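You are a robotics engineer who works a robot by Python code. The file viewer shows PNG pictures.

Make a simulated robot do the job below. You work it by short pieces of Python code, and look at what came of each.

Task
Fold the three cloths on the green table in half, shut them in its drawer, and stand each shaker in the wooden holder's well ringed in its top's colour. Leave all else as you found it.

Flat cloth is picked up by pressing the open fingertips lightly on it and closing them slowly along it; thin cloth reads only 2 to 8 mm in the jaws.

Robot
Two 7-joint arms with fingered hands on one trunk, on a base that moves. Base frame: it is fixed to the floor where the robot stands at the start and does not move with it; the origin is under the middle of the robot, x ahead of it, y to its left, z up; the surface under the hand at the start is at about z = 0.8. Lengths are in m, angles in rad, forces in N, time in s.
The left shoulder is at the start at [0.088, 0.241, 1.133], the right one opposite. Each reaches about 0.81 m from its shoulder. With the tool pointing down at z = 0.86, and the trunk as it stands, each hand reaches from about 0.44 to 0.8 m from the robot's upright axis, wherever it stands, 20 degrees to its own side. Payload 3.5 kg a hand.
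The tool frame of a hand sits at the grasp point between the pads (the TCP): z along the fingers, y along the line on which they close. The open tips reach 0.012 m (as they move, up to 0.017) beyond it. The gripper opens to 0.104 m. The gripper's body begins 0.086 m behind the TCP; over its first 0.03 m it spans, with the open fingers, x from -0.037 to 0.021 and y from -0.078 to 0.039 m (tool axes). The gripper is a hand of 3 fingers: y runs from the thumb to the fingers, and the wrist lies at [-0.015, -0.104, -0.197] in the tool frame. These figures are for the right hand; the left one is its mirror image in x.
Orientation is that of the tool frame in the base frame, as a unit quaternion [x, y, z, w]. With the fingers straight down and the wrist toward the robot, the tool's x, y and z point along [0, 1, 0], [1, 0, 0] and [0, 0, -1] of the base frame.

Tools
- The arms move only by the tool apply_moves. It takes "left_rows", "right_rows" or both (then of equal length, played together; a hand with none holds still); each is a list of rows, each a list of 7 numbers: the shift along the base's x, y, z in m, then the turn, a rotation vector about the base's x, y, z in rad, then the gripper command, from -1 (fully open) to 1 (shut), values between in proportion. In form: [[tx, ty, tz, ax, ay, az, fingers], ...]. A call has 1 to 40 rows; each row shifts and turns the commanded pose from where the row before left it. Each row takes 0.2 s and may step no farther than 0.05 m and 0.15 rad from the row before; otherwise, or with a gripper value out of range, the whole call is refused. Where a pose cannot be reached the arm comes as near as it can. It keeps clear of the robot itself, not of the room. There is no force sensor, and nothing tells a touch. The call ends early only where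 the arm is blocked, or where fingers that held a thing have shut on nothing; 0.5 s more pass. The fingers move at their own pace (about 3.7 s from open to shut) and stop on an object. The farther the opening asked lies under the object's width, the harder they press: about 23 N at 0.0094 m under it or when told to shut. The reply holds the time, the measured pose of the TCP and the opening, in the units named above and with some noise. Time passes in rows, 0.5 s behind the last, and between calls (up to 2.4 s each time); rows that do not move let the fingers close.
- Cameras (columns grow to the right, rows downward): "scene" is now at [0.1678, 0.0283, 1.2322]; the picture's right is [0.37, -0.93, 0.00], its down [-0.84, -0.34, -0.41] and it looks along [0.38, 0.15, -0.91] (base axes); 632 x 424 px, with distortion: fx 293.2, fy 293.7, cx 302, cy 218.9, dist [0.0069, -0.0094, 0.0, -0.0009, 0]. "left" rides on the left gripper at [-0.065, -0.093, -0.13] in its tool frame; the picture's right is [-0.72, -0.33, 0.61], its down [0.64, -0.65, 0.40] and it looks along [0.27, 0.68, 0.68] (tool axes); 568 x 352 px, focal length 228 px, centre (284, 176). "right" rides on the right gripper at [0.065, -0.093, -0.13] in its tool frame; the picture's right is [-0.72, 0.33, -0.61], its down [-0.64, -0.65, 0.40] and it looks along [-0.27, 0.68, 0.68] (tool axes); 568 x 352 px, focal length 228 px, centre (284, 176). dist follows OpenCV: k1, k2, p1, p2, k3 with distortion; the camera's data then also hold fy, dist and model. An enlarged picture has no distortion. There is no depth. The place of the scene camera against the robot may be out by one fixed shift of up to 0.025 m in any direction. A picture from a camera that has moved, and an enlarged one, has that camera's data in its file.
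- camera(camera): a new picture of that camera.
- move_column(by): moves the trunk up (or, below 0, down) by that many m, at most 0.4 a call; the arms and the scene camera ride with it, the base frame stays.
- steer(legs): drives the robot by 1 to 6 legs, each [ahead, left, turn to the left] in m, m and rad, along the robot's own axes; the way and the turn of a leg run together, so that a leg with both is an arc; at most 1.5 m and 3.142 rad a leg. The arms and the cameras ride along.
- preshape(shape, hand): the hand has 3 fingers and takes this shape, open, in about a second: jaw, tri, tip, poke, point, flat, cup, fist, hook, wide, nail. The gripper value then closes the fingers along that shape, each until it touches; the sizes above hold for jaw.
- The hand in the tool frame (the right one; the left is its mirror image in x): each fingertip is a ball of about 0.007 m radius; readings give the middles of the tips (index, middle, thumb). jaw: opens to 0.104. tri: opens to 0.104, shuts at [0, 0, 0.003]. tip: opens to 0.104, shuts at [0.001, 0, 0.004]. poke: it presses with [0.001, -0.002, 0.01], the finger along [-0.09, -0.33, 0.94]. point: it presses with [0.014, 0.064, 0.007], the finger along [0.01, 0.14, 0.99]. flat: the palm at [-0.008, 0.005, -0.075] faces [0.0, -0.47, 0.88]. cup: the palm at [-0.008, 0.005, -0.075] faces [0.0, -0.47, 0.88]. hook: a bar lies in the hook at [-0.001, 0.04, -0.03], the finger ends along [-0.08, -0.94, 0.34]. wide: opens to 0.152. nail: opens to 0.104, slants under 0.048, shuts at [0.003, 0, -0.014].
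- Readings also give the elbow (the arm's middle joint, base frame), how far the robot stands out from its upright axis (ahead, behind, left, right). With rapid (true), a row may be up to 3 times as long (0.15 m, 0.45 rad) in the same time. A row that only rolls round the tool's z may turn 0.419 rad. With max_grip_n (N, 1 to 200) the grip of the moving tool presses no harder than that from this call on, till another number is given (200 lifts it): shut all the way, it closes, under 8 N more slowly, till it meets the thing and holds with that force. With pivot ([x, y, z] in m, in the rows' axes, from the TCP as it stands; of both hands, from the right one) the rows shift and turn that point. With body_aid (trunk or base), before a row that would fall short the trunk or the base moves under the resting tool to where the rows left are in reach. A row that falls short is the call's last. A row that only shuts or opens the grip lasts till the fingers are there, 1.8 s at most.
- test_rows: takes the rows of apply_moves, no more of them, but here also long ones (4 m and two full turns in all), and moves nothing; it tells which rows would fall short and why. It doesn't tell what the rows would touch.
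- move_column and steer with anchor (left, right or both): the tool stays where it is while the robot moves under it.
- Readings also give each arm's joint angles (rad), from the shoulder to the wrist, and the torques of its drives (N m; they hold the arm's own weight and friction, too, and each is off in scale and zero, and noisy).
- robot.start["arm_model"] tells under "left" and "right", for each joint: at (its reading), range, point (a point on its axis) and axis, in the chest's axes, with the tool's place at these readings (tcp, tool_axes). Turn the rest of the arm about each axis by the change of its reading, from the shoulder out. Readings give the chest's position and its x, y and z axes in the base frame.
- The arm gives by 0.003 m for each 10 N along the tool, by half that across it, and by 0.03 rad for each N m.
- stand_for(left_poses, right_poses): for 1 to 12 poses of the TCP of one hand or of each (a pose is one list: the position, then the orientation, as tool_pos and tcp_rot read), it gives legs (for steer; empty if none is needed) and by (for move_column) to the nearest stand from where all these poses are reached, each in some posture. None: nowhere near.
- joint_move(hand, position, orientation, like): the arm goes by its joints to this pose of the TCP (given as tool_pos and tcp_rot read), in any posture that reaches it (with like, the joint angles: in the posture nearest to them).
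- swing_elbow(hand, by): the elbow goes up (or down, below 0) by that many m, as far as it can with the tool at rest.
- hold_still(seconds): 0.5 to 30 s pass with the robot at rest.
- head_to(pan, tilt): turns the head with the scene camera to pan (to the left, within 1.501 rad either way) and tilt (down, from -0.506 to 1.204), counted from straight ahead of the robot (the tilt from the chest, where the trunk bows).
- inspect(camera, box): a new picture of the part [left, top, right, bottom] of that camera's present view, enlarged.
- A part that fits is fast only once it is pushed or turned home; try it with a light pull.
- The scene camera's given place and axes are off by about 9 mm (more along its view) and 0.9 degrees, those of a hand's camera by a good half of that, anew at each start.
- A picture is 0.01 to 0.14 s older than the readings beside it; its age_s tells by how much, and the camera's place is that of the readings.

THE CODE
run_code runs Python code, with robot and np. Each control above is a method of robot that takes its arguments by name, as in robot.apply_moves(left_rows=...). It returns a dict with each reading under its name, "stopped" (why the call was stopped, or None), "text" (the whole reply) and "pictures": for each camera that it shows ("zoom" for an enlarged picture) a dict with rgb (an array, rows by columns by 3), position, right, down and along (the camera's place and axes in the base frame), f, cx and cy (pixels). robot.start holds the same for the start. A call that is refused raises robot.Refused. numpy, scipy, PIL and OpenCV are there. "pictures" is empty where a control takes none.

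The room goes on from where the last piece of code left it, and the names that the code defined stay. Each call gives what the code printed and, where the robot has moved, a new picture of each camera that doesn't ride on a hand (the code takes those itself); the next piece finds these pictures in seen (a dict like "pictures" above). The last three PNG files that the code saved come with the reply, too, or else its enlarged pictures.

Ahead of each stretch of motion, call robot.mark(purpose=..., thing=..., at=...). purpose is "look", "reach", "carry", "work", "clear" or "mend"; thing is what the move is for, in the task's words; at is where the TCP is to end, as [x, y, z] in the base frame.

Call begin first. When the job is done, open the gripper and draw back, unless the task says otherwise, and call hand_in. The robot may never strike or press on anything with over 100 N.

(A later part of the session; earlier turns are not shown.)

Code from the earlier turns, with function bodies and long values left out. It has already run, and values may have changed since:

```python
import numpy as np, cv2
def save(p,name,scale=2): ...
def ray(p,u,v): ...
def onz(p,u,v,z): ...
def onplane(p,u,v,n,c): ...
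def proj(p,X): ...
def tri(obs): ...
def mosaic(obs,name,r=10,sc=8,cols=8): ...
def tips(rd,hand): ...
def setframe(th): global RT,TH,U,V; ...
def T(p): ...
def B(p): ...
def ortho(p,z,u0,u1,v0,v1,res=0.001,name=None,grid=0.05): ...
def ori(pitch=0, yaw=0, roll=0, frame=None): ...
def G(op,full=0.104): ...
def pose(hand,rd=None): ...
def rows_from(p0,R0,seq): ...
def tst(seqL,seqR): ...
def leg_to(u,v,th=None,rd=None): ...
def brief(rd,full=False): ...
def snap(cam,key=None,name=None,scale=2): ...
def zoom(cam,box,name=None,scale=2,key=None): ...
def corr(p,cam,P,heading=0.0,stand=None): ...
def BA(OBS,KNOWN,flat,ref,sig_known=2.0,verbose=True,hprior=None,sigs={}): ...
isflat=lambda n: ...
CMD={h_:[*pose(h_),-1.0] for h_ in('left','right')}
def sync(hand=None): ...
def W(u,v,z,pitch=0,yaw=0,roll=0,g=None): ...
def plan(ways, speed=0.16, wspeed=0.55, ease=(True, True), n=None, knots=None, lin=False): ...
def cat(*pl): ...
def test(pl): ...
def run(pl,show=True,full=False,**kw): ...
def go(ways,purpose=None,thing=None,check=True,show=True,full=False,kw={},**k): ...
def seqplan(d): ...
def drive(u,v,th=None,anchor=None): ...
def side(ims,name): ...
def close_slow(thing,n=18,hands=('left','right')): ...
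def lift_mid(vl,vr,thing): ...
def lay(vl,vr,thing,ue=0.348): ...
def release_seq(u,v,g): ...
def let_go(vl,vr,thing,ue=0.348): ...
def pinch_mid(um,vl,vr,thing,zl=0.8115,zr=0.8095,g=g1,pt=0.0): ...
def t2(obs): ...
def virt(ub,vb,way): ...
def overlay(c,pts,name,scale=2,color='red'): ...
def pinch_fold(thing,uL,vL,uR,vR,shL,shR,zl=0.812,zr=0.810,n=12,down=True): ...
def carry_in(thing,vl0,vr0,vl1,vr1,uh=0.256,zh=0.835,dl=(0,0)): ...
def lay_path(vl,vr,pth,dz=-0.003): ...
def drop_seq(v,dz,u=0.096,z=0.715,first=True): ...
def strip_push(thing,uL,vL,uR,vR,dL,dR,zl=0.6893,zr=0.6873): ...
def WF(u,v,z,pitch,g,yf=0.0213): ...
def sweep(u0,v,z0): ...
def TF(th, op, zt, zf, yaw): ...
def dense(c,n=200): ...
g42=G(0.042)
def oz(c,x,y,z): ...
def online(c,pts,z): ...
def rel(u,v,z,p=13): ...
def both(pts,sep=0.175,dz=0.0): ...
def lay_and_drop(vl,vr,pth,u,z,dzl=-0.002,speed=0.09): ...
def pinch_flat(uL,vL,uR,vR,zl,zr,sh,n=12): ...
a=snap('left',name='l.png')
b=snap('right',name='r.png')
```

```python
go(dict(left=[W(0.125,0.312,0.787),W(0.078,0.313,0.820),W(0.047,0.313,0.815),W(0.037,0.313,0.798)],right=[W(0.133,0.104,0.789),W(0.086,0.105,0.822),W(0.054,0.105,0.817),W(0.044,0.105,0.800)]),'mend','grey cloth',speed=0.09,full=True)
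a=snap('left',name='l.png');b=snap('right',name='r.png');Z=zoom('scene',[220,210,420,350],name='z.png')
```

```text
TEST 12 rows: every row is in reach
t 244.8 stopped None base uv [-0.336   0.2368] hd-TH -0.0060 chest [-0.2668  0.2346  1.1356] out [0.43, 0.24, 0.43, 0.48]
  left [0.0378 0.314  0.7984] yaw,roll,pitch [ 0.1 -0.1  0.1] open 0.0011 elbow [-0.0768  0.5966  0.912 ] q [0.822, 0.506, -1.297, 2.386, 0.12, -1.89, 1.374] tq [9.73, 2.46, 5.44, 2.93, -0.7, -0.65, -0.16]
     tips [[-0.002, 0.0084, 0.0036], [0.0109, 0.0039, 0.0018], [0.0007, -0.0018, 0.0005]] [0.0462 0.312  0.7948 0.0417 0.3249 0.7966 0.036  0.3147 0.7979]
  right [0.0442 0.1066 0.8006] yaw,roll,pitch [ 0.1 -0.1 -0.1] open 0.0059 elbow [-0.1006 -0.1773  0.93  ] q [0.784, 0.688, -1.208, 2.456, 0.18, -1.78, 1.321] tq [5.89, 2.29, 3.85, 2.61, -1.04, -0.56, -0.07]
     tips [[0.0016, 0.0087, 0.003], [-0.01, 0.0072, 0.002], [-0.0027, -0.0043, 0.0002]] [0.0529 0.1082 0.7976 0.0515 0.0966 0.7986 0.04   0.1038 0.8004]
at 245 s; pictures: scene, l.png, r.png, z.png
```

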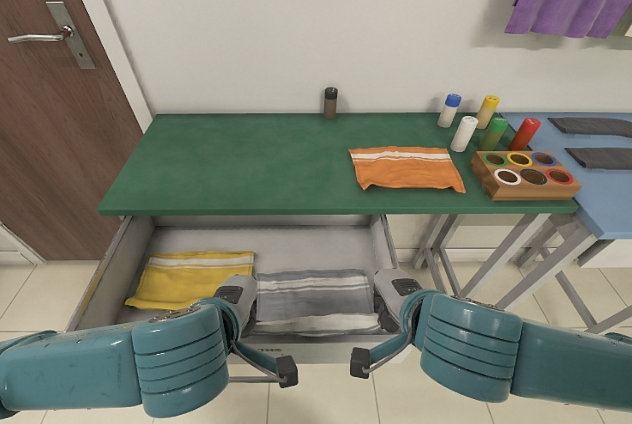

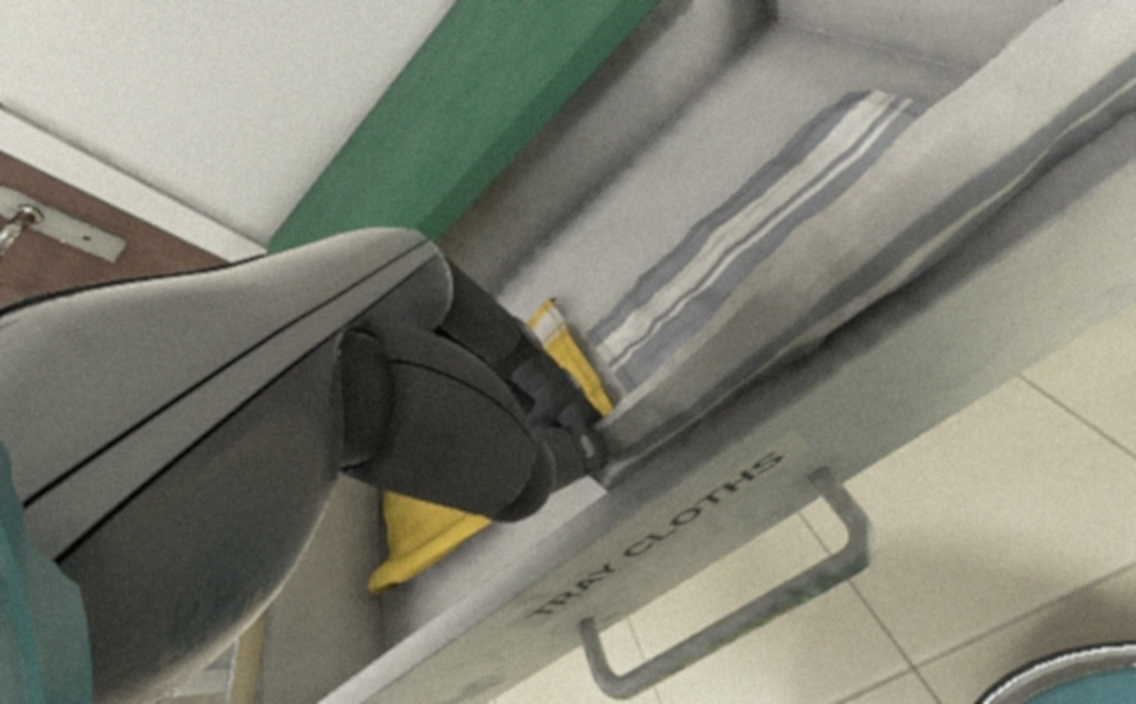

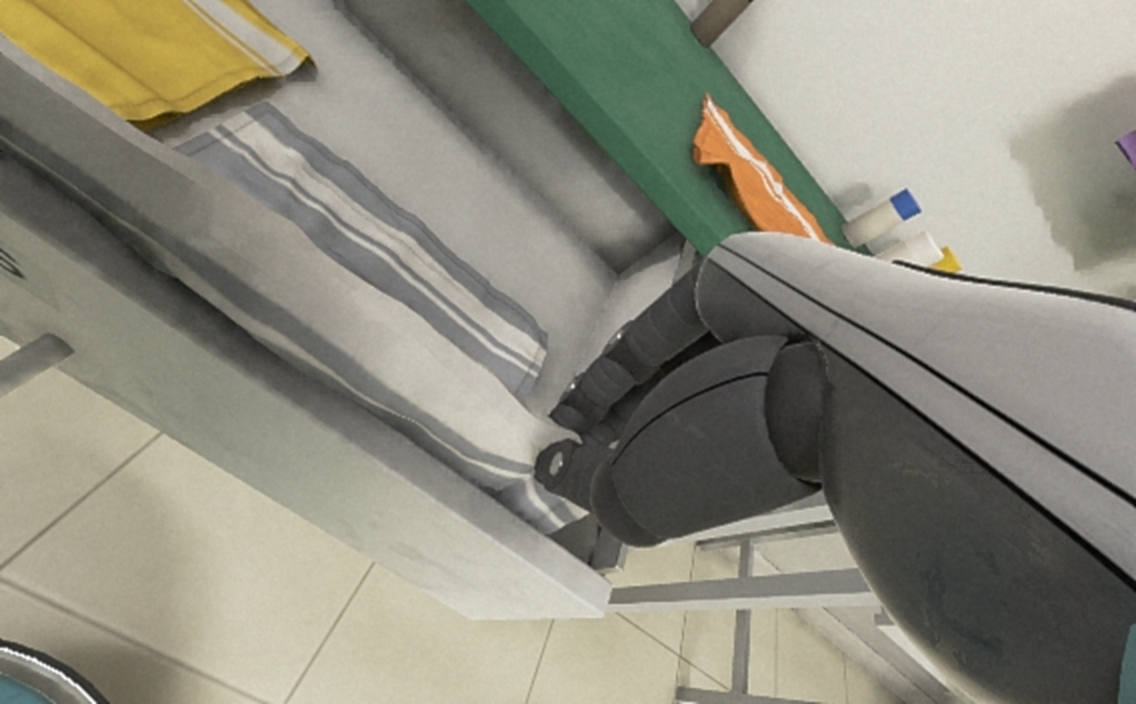

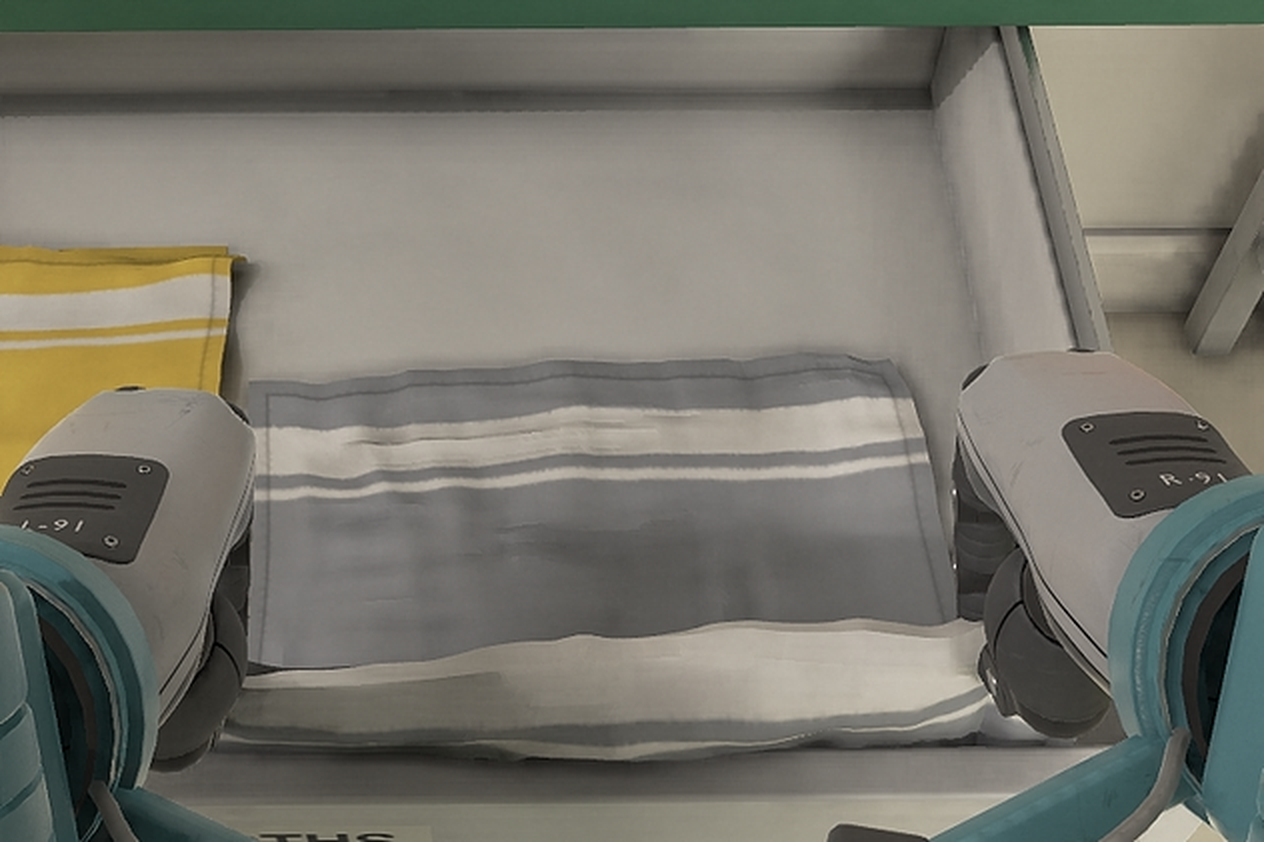

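```python
print('L',oz(Z,249,381,0.675),oz(b,268,101,0.675),'R',oz(Z,890,360,0.675),oz(b,547,333,0.675),'mid',oz(Z,570,360,0.675),oz(Z,820,353,0.675))
print('stripe',oz(Z,256,495,0.675),oz(Z,590,474,0.675),oz(Z,926,456,0.675),'side',oz(Z,950,580,0.675),oz(Z,250,640,0.675))
```

```text
L [0.2029 0.3354 0.675 ] [0.2021 0.3337 0.675 ] R [0.2112 0.0948 0.675 ] [0.2112 0.0932 0.675 ] mid [0.2116 0.2154 0.675 ] [0.2143 0.1209 0.675 ]
stripe [0.1563 0.3283 0.675 ] [0.1641 0.2092 0.675 ] [0.1709 0.0875 0.675 ] side [0.1234 0.0866 0.675 ] [0.1029 0.3251 0.675 ]
at 245 s; pictures: none, as the robot has not moved
```

```python
go(dict(left=[W(0.075,0.313,0.787),W(0.118,0.314,0.760),W(0.152,0.314,0.728,2),W(0.176,0.314,0.705,5)],right=[W(0.083,0.106,0.787),W(0.127,0.108,0.760),W(0.161,0.109,0.728,2),W(0.185,0.109,0.704,5)]),'work','grey cloth',speed=0.065,full=True)
a=snap('left',name='l.png');b=snap('right',name='r.png');Z=zoom('scene',[220,210,420,350],name='z.png')
```

```text
TEST 16 rows: every row is in reach
t 248.9 stopped None base uv [-0.336   0.2368] hd-TH -0.0060 chest [-0.2666  0.2346  1.1355] out [0.57, 0.24, 0.42, 0.44]
  left [0.1769 0.316  0.7046] yaw,roll,pitch [-0.1  0.1  4.9] open 0.0011 elbow [-0.0633  0.5835  0.916 ] q [0.866, 0.459, -1.283, 1.773, 0.072, -1.318, 1.295] tq [13.06, 1.37, 7.06, 3.71, -0.69, -0.01, -0.08]
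     tips [[-0.002, 0.0084, 0.0036], [0.0109, 0.0039, 0.0018], [0.0007, -0.0018, 0.0005]] [0.1856 0.314  0.7017 0.181  0.3269 0.7032 0.1752 0.3167 0.7039]
  right [0.1851 0.1106 0.7046] yaw,roll,pitch [ 0.1 -0.2  4.7] open 0.0059 elbow [-0.0799 -0.1416  0.919 ] q [0.824, 0.553, -1.203, 1.798, 0.103, -1.246, 1.218] tq [8.65, 1.32, 4.87, 3.12, -0.95, -0.06, 0.01]
     tips [[0.0016, 0.0087, 0.003], [-0.01, 0.0072, 0.002], [-0.0027, -0.0043, 0.0002]] [0.194  0.1122 0.7023 0.1924 0.1006 0.7032 0.1808 0.1079 0.7041]
at 249 s; pictures: scene, l.png, r.png, z.png
```

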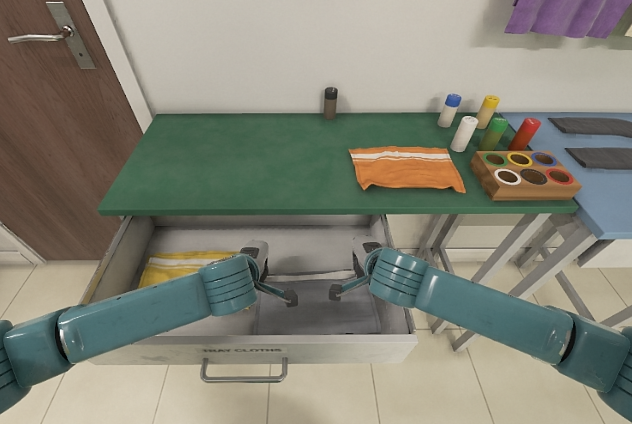

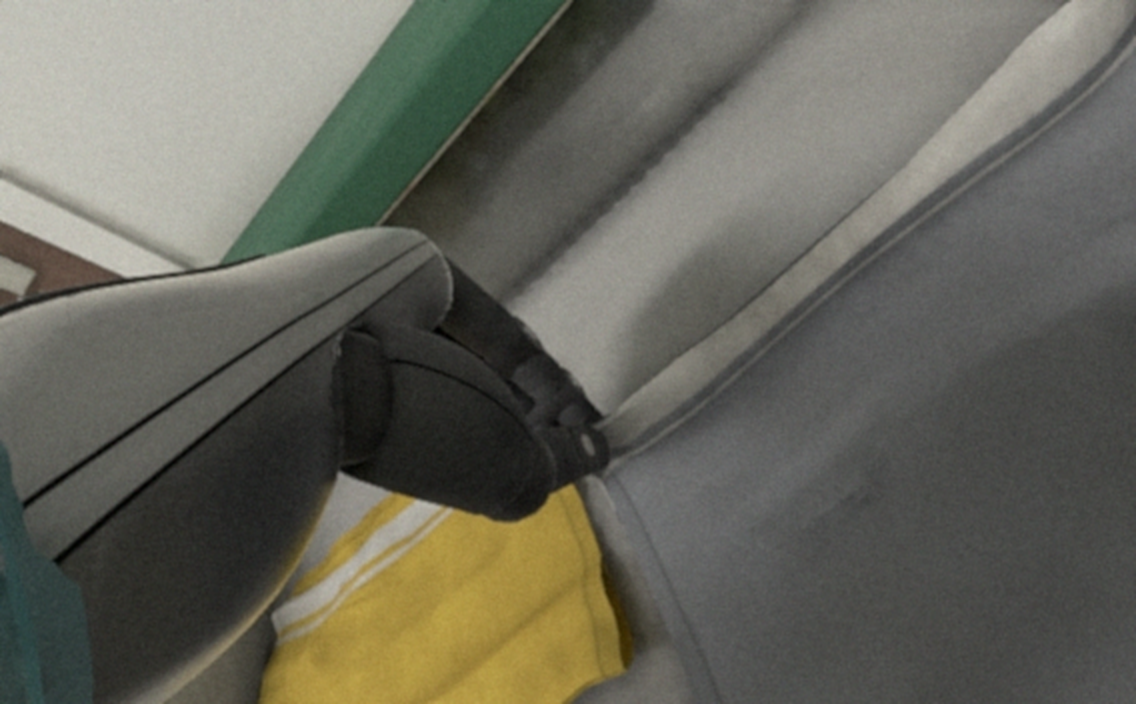

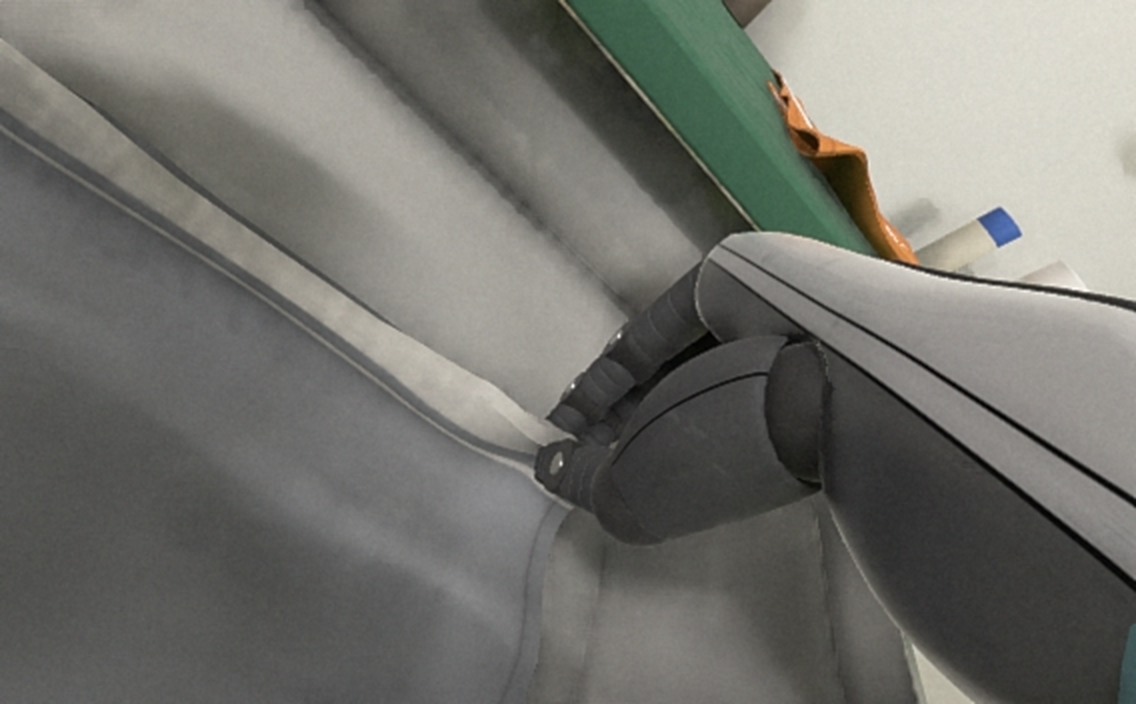

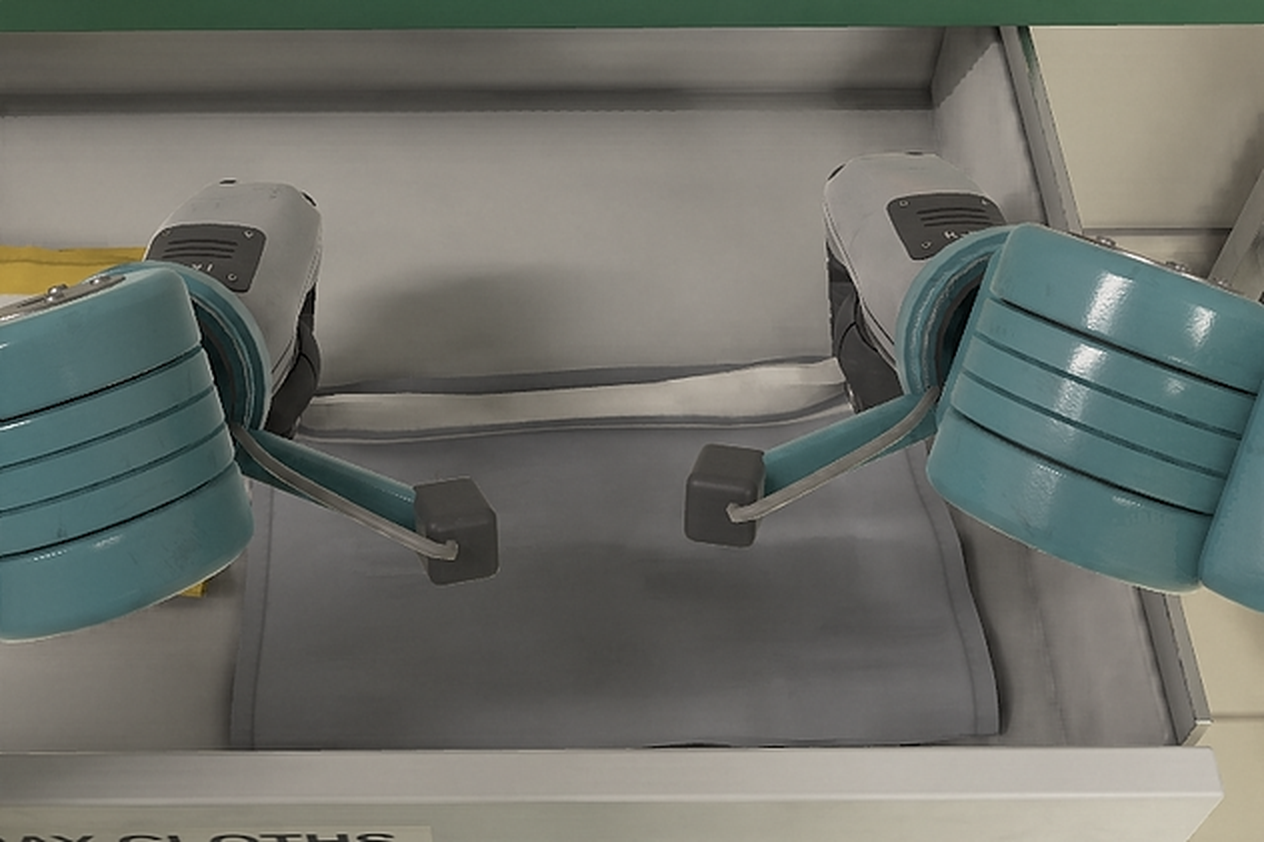

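```python
for z in (0.675,0.685,0.695,0.705):
    print(z,'ridge Z',oz(Z,560,390,z),'b',oz(b,215,208,z),'a',oz(a,860,207,z),'| band Z',oz(Z,560,371,z),'b',oz(b,220,202,z),'| thin Z',oz(Z,560,432,z),'b',oz(b,170,240,z),'a',oz(a,880,252,z))
print(T(b['position']),T(a['position']))
zb=zoom('right',[40,40,200,160],name='r.png');za=zoom('left',[290,140,420,250],name='l.png');zz=zoom('scene',[265,255,365,300],name='z.png')
```

```text
0.675 ridge Z [0.1987 0.2194 0.675 ] b [0.1991 0.2494 0.675 ] a [0.2067 0.1866 0.675 ] | band Z [0.2069 0.2192 0.675 ] b [0.2024 0.2505 0.675 ] | thin Z [0.1812 0.2197 0.675 ] b [0.1794 0.2464 0.675 ] a [0.1851 0.1966 0.675 ]
0.685 ridge Z [0.1927 0.2196 0.685 ] b [0.1917 0.2443 0.685 ] a [0.198 0.191 0.685] | band Z [0.2008 0.2195 0.685 ] b [0.1947 0.2454 0.685 ] | thin Z [0.1755 0.2199 0.685 ] b [0.1733 0.2416 0.685 ] a [0.1778 0.2003 0.685 ]
0.695 ridge Z [0.1868 0.2199 0.695 ] b [0.1842 0.2393 0.695 ] a [0.1892 0.1954 0.695 ] | band Z [0.1946 0.2197 0.695 ] b [0.187  0.2402 0.695 ] | thin Z [0.1698 0.2202 0.695 ] b [0.1672 0.2367 0.695 ] a [0.1705 0.204  0.695 ]
0.705 ridge Z [0.1808 0.2201 0.705 ] b [0.1767 0.2343 0.705 ] a [0.1805 0.1998 0.705 ] | band Z [0.1885 0.22   0.705 ] b [0.1793 0.2351 0.705 ] | thin Z [0.1641 0.2204 0.705 ] b [0.161  0.2319 0.705 ] a [0.1632 0.2078 0.705 ]
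[0.0885 0.1747 0.8233] [0.0757 0.2526 0.8253]
at 249 s; pictures: r.png, l.png, z.png
```

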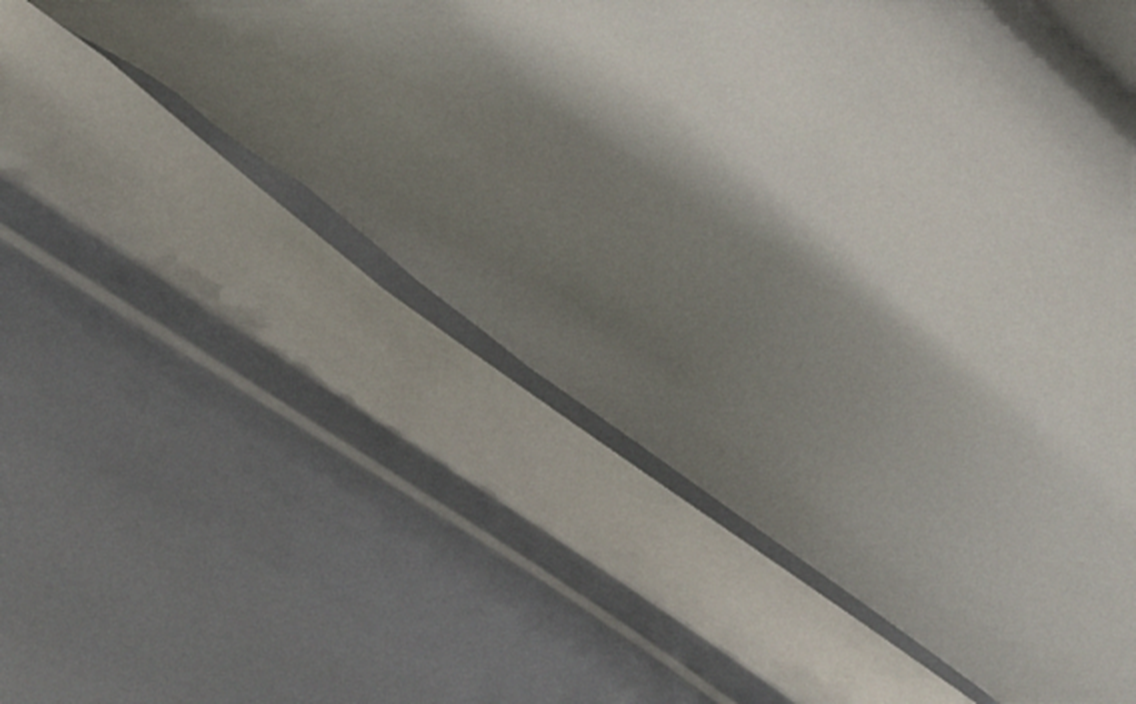

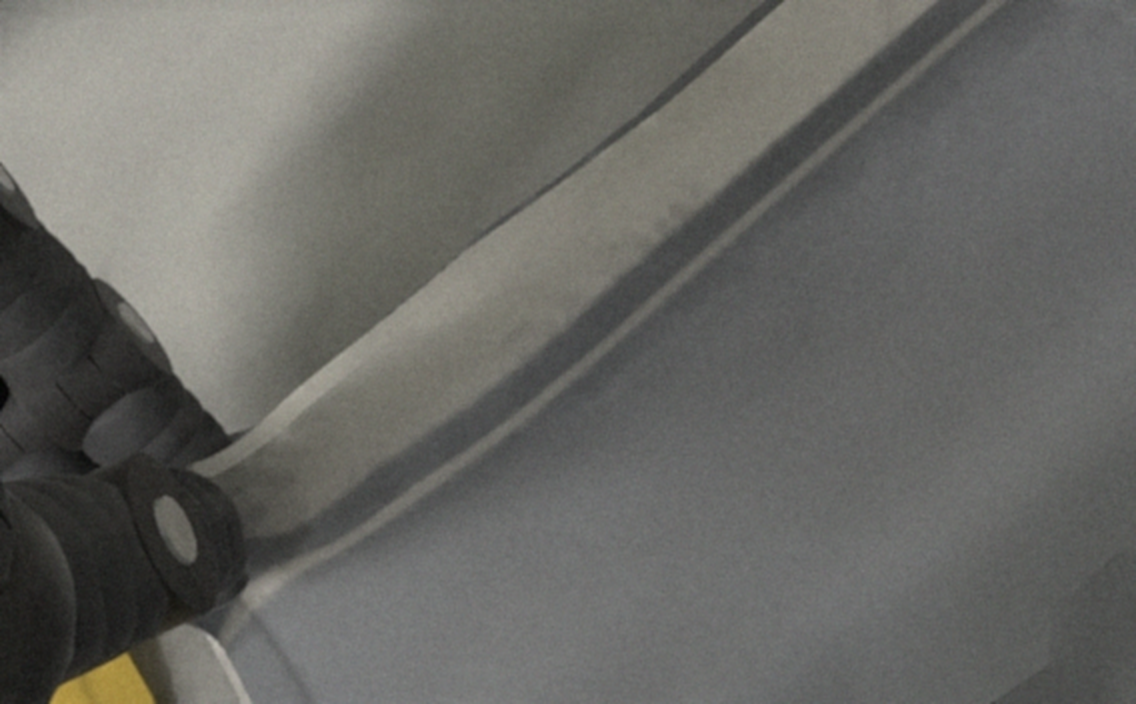

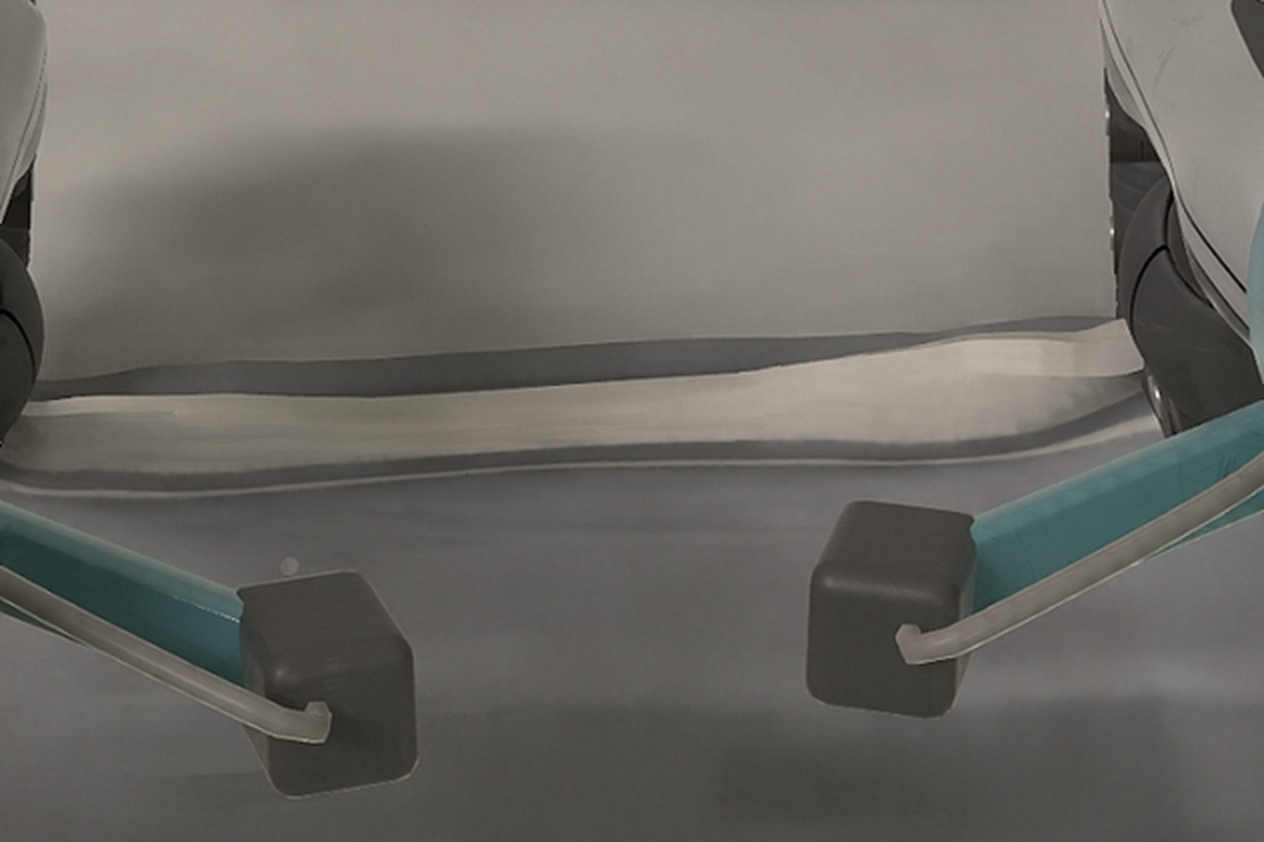

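```python
def rel2(u,v,z,p=5):
    g_=G(0.028)
    return [W(u+0.002,v,z+0.002,p,g=1),W(u,v,z,p,g=1),W(u,v,z,p,g=g_),W(u,v,z+0.001,p,g=g_),W(u,v,z+0.003,p,g=g_),W(u,v,z+0.008,p,g=g_),W(u,v,z+0.017,p,g=g_),W(u,v,z+0.032,p,g=g_),W(u+0.002,v,z+0.053,p,g=g_),W(u+0.006,v,z+0.080,p,g=g_),W(u+0.014,v,z+0.108,p,g=g_),W(u+0.028,v,z+0.132,p,g=g_),W(u+0.044,v,z+0.147,p,g=g_),W(u+0.052,v,z+0.152,p,g=g_)]
pl=seqplan({'left':rel2(0.172,0.314,0.702),'right':rel2(0.181,0.109,0.701)})
if test(pl):
    robot.mark(purpose='clear',thing='grey cloth',at=B([0.233,0.109,0.853]).tolist());run(pl)
    a=snap('left',name='l.png');b=snap('right',name='r.png');Z=zoom('scene',[220,210,420,350],name='z.png')
```

```text
TEST 14 rows: every row is in reach
t 252.8 stopped None base uv [-0.336   0.2368] hd-TH -0.0060 chest [-0.2668  0.2347  1.1359] out [0.63, 0.24, 0.41, 0.44]
  left [0.2249 0.3158 0.8539] yaw,roll,pitch [-0.1  0.1  4.8] open 0.0286 elbow [-0.0105  0.5769  0.972 ] q [1.121, 0.429, -1.1, 1.876, 0.37, -1.58, 1.114] tq [16.35, -0.11, 7.93, 3.38, -0.69, 0.36, 0.06]
  right [0.2337 0.1098 0.8532] yaw,roll,pitch [-0.  -0.3  4.7] open 0.0277 elbow [-0.0256 -0.1381  0.975 ] q [1.094, 0.531, -1.042, 1.892, 0.414, -1.515, 1.045] tq [10.63, 0.53, 5.24, 2.86, -0.8, 0.53, 0.1]
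at 253 s; pictures: scene, l.png, r.png, z.png
```

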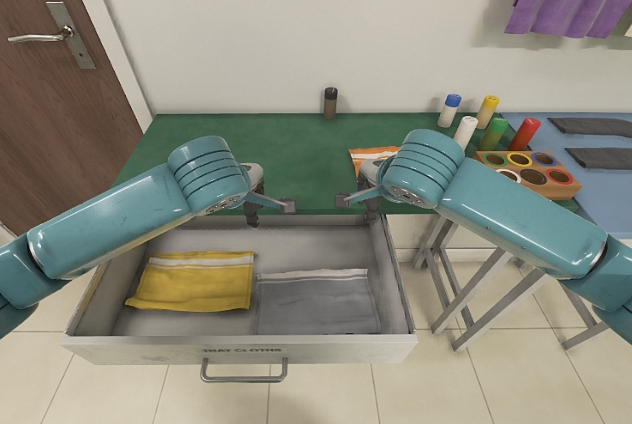

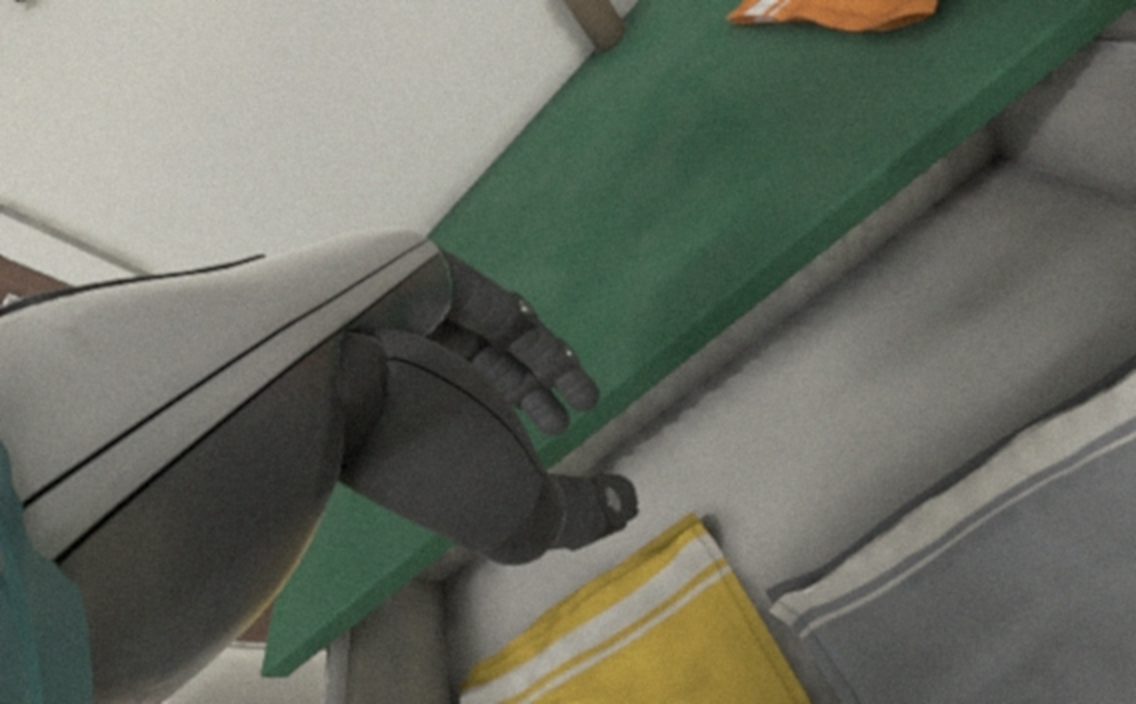

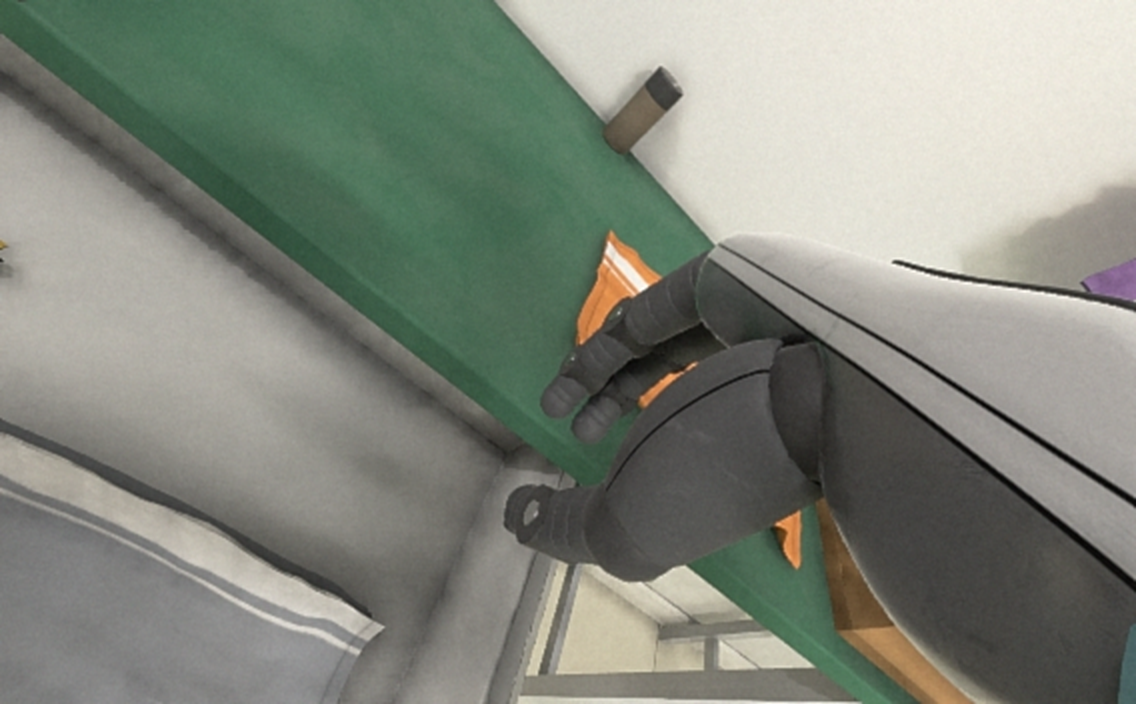

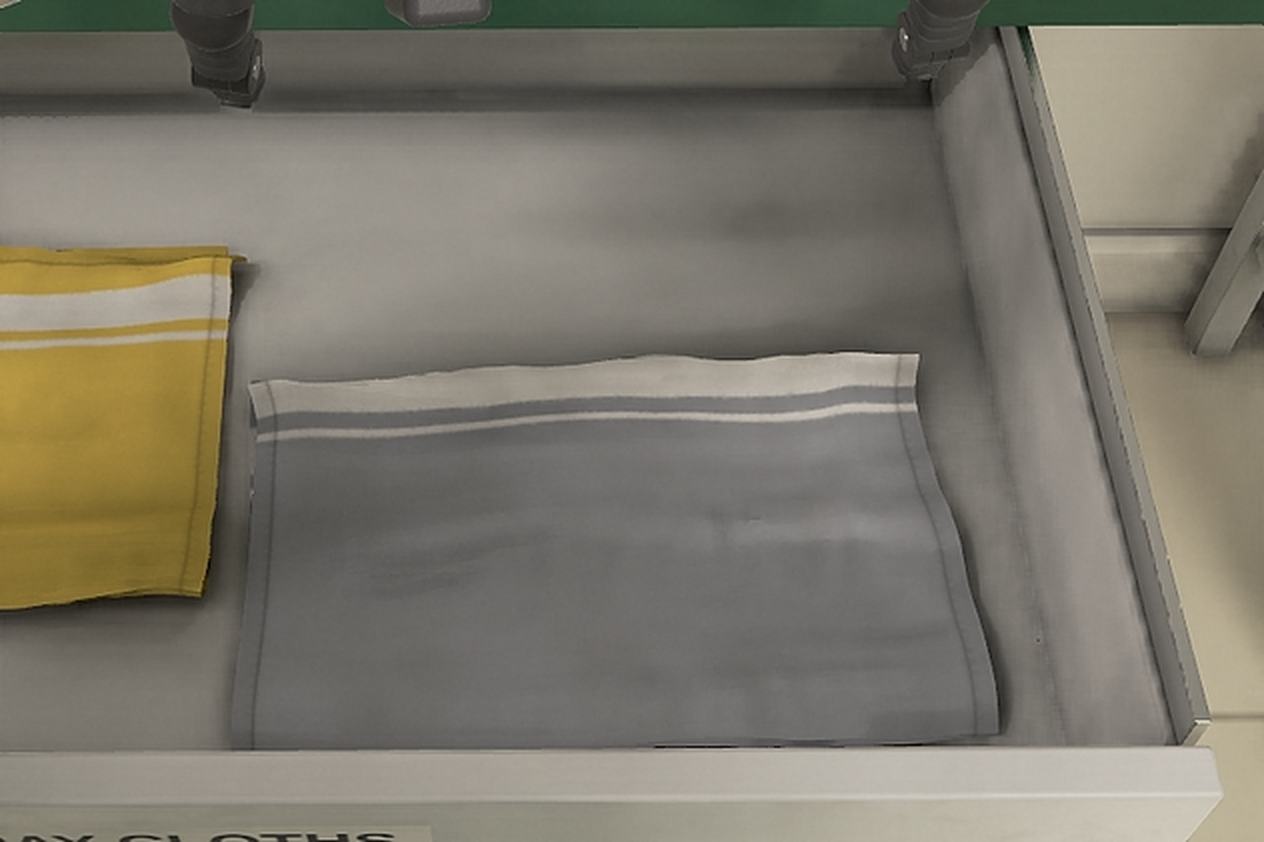

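```python
vb_now=0.2368
def shift_test(vb):
    s=vb_now-vb
    pts=[(0.33,-0.015,0.86,4),(0.352,-0.015,0.845,4),(0.352,-0.015,0.811,4),(0.35,-0.012,0.87,4),(0.31,0.01,0.965,9),(0.24,0.12,0.975,13),(0.22,0.205,0.93,16),(0.245,0.21,0.85,22),(0.17,0.21,0.775,12),(0.115,0.21,0.725,0)]
    w=both([(u,v+s,z,p) for u,v,z,p in pts])
    print(vb);test(plan(w,speed=0.3,wspeed=1))
for vb in (0.14,0.12,0.09): shift_test(vb)
Zo=zoom('scene',[330,130,480,210],name='z.png')
```

```text
0.14
TEST 24 rows: every row is in reach
0.12
TEST 24 rows: every row is in reach
0.09
TEST 23 rows: every row is in reach
at 253 s; pictures: scene, z.png
```

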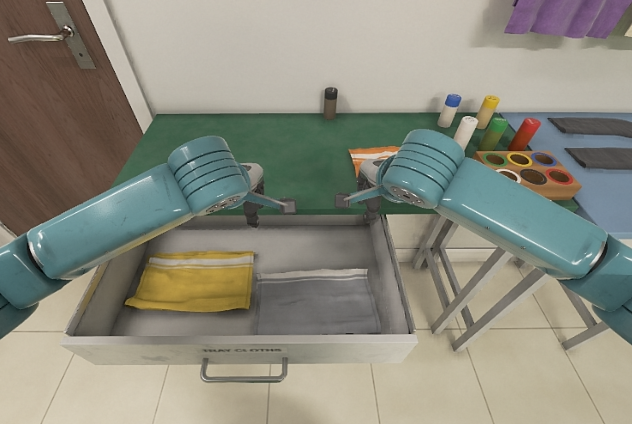

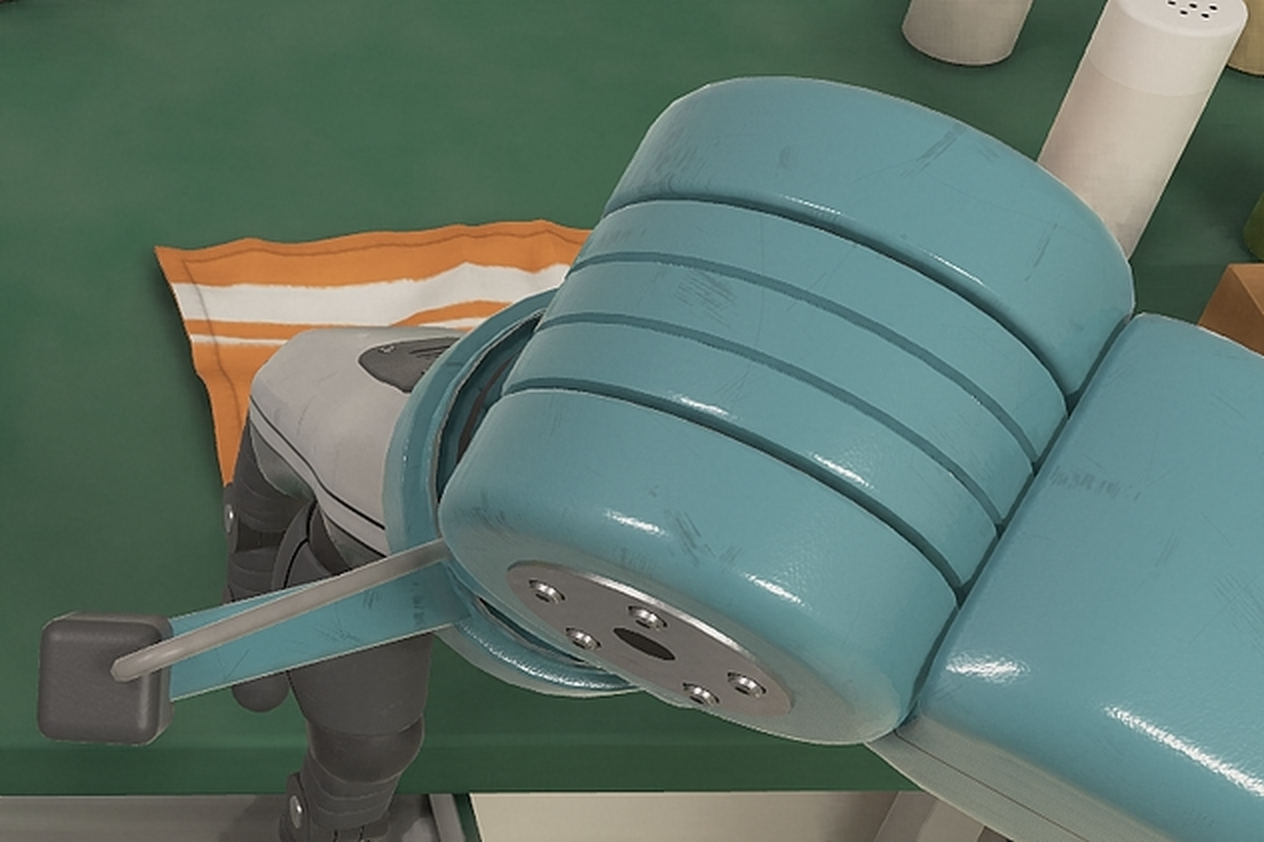

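```python
robot.mark(purpose='reach',thing='orange cloth',at=B([0.352,-0.10,0.812]).tolist())
drive(-0.335,0.122)
go(dict(left=[W(0.29,0.125,0.866,5,g=g42),W(0.350,0.074,0.848,4,g=g42)],right=[W(0.295,-0.066,0.866,5,g=g42),W(0.350,-0.101,0.847,4,g=g42)]),speed=0.15,full=True)
a=zoom('left',[220,130,420,290],name='l.png');b=zoom('right',[150,130,350,290],name='r.png');CL=snap('left');CR=snap('right');Z=zoom('scene',[280,110,460,230],name='z.png')
```

```text
t 254.2 stopped None base uv [-0.3323  0.1224] hd-TH 0.0070 chest [-0.2656  0.1224  1.1359] out [0.63, 0.24, 0.41, 0.44]
  left [0.2253 0.2082 0.8537] yaw,roll,pitch [ 0.4 -0.   4.9] open 0.0286 elbow [-0.0117  0.4673  0.972 ] q [1.119, 0.431, -1.098, 1.878, 0.368, -1.576, 1.115] tq [16.2, 0.31, 8.11, 3.25, -0.55, 0.4, 0.04]
  right [0.2358 0.0024 0.8528] yaw,roll,pitch [ 0.6 -0.3  4.8] open 0.0277 elbow [-0.0214 -0.2478  0.974 ] q [1.093, 0.532, -1.042, 1.894, 0.412, -1.513, 1.045] tq [11.35, 0.46, 5.03, 2.71, -0.67, 0.43, 0.08]
TEST 9 rows: every row is in reach
t 256.6 stopped None base uv [-0.3323  0.1218] hd-TH 0.0070 chest [-0.2653  0.1223  1.1352] out [0.74, 0.24, 0.3, 0.46]
  left [0.3501 0.0734 0.8483] yaw,roll,pitch [ 0.  -0.   3.9] open 0.0412 elbow [0.0347 0.286  1.05  ] q [1.45, -0.171, -1.278, 0.757, 0.524, -1.141, 1.007] tq [20.45, -1.72, 5.67, 2.97, -0.52, 0.46, 0.03]
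     tips [[-0.0061, 0.0272, 0.0037], [0.0109, 0.0282, 0.0042], [0.0006, -0.029, 0.0031]] [0.3774 0.0673 0.8465 0.3785 0.0843 0.846  0.3213 0.074  0.8432]
  right [ 0.3501 -0.101   0.8471] yaw,roll,pitch [-0.1  0.2  3.9] open 0.0398 elbow [-0.0075 -0.2564  1.003 ] q [1.201, 0.557, -0.941, 1.368, 0.616, -1.166, 0.674] tq [12.49, 1.68, 5.16, 2.82, -0.5, 0.63, 0.12]
     tips [[0.0061, 0.0282, 0.0049], [-0.0114, 0.0287, 0.0043], [-0.0004, -0.028, 0.0029]] [ 0.3785 -0.0949  0.8442  0.379  -0.1124  0.8447  0.3223 -0.1013  0.8423]
at 257 s; pictures: scene, l.png, r.png, z.png
```

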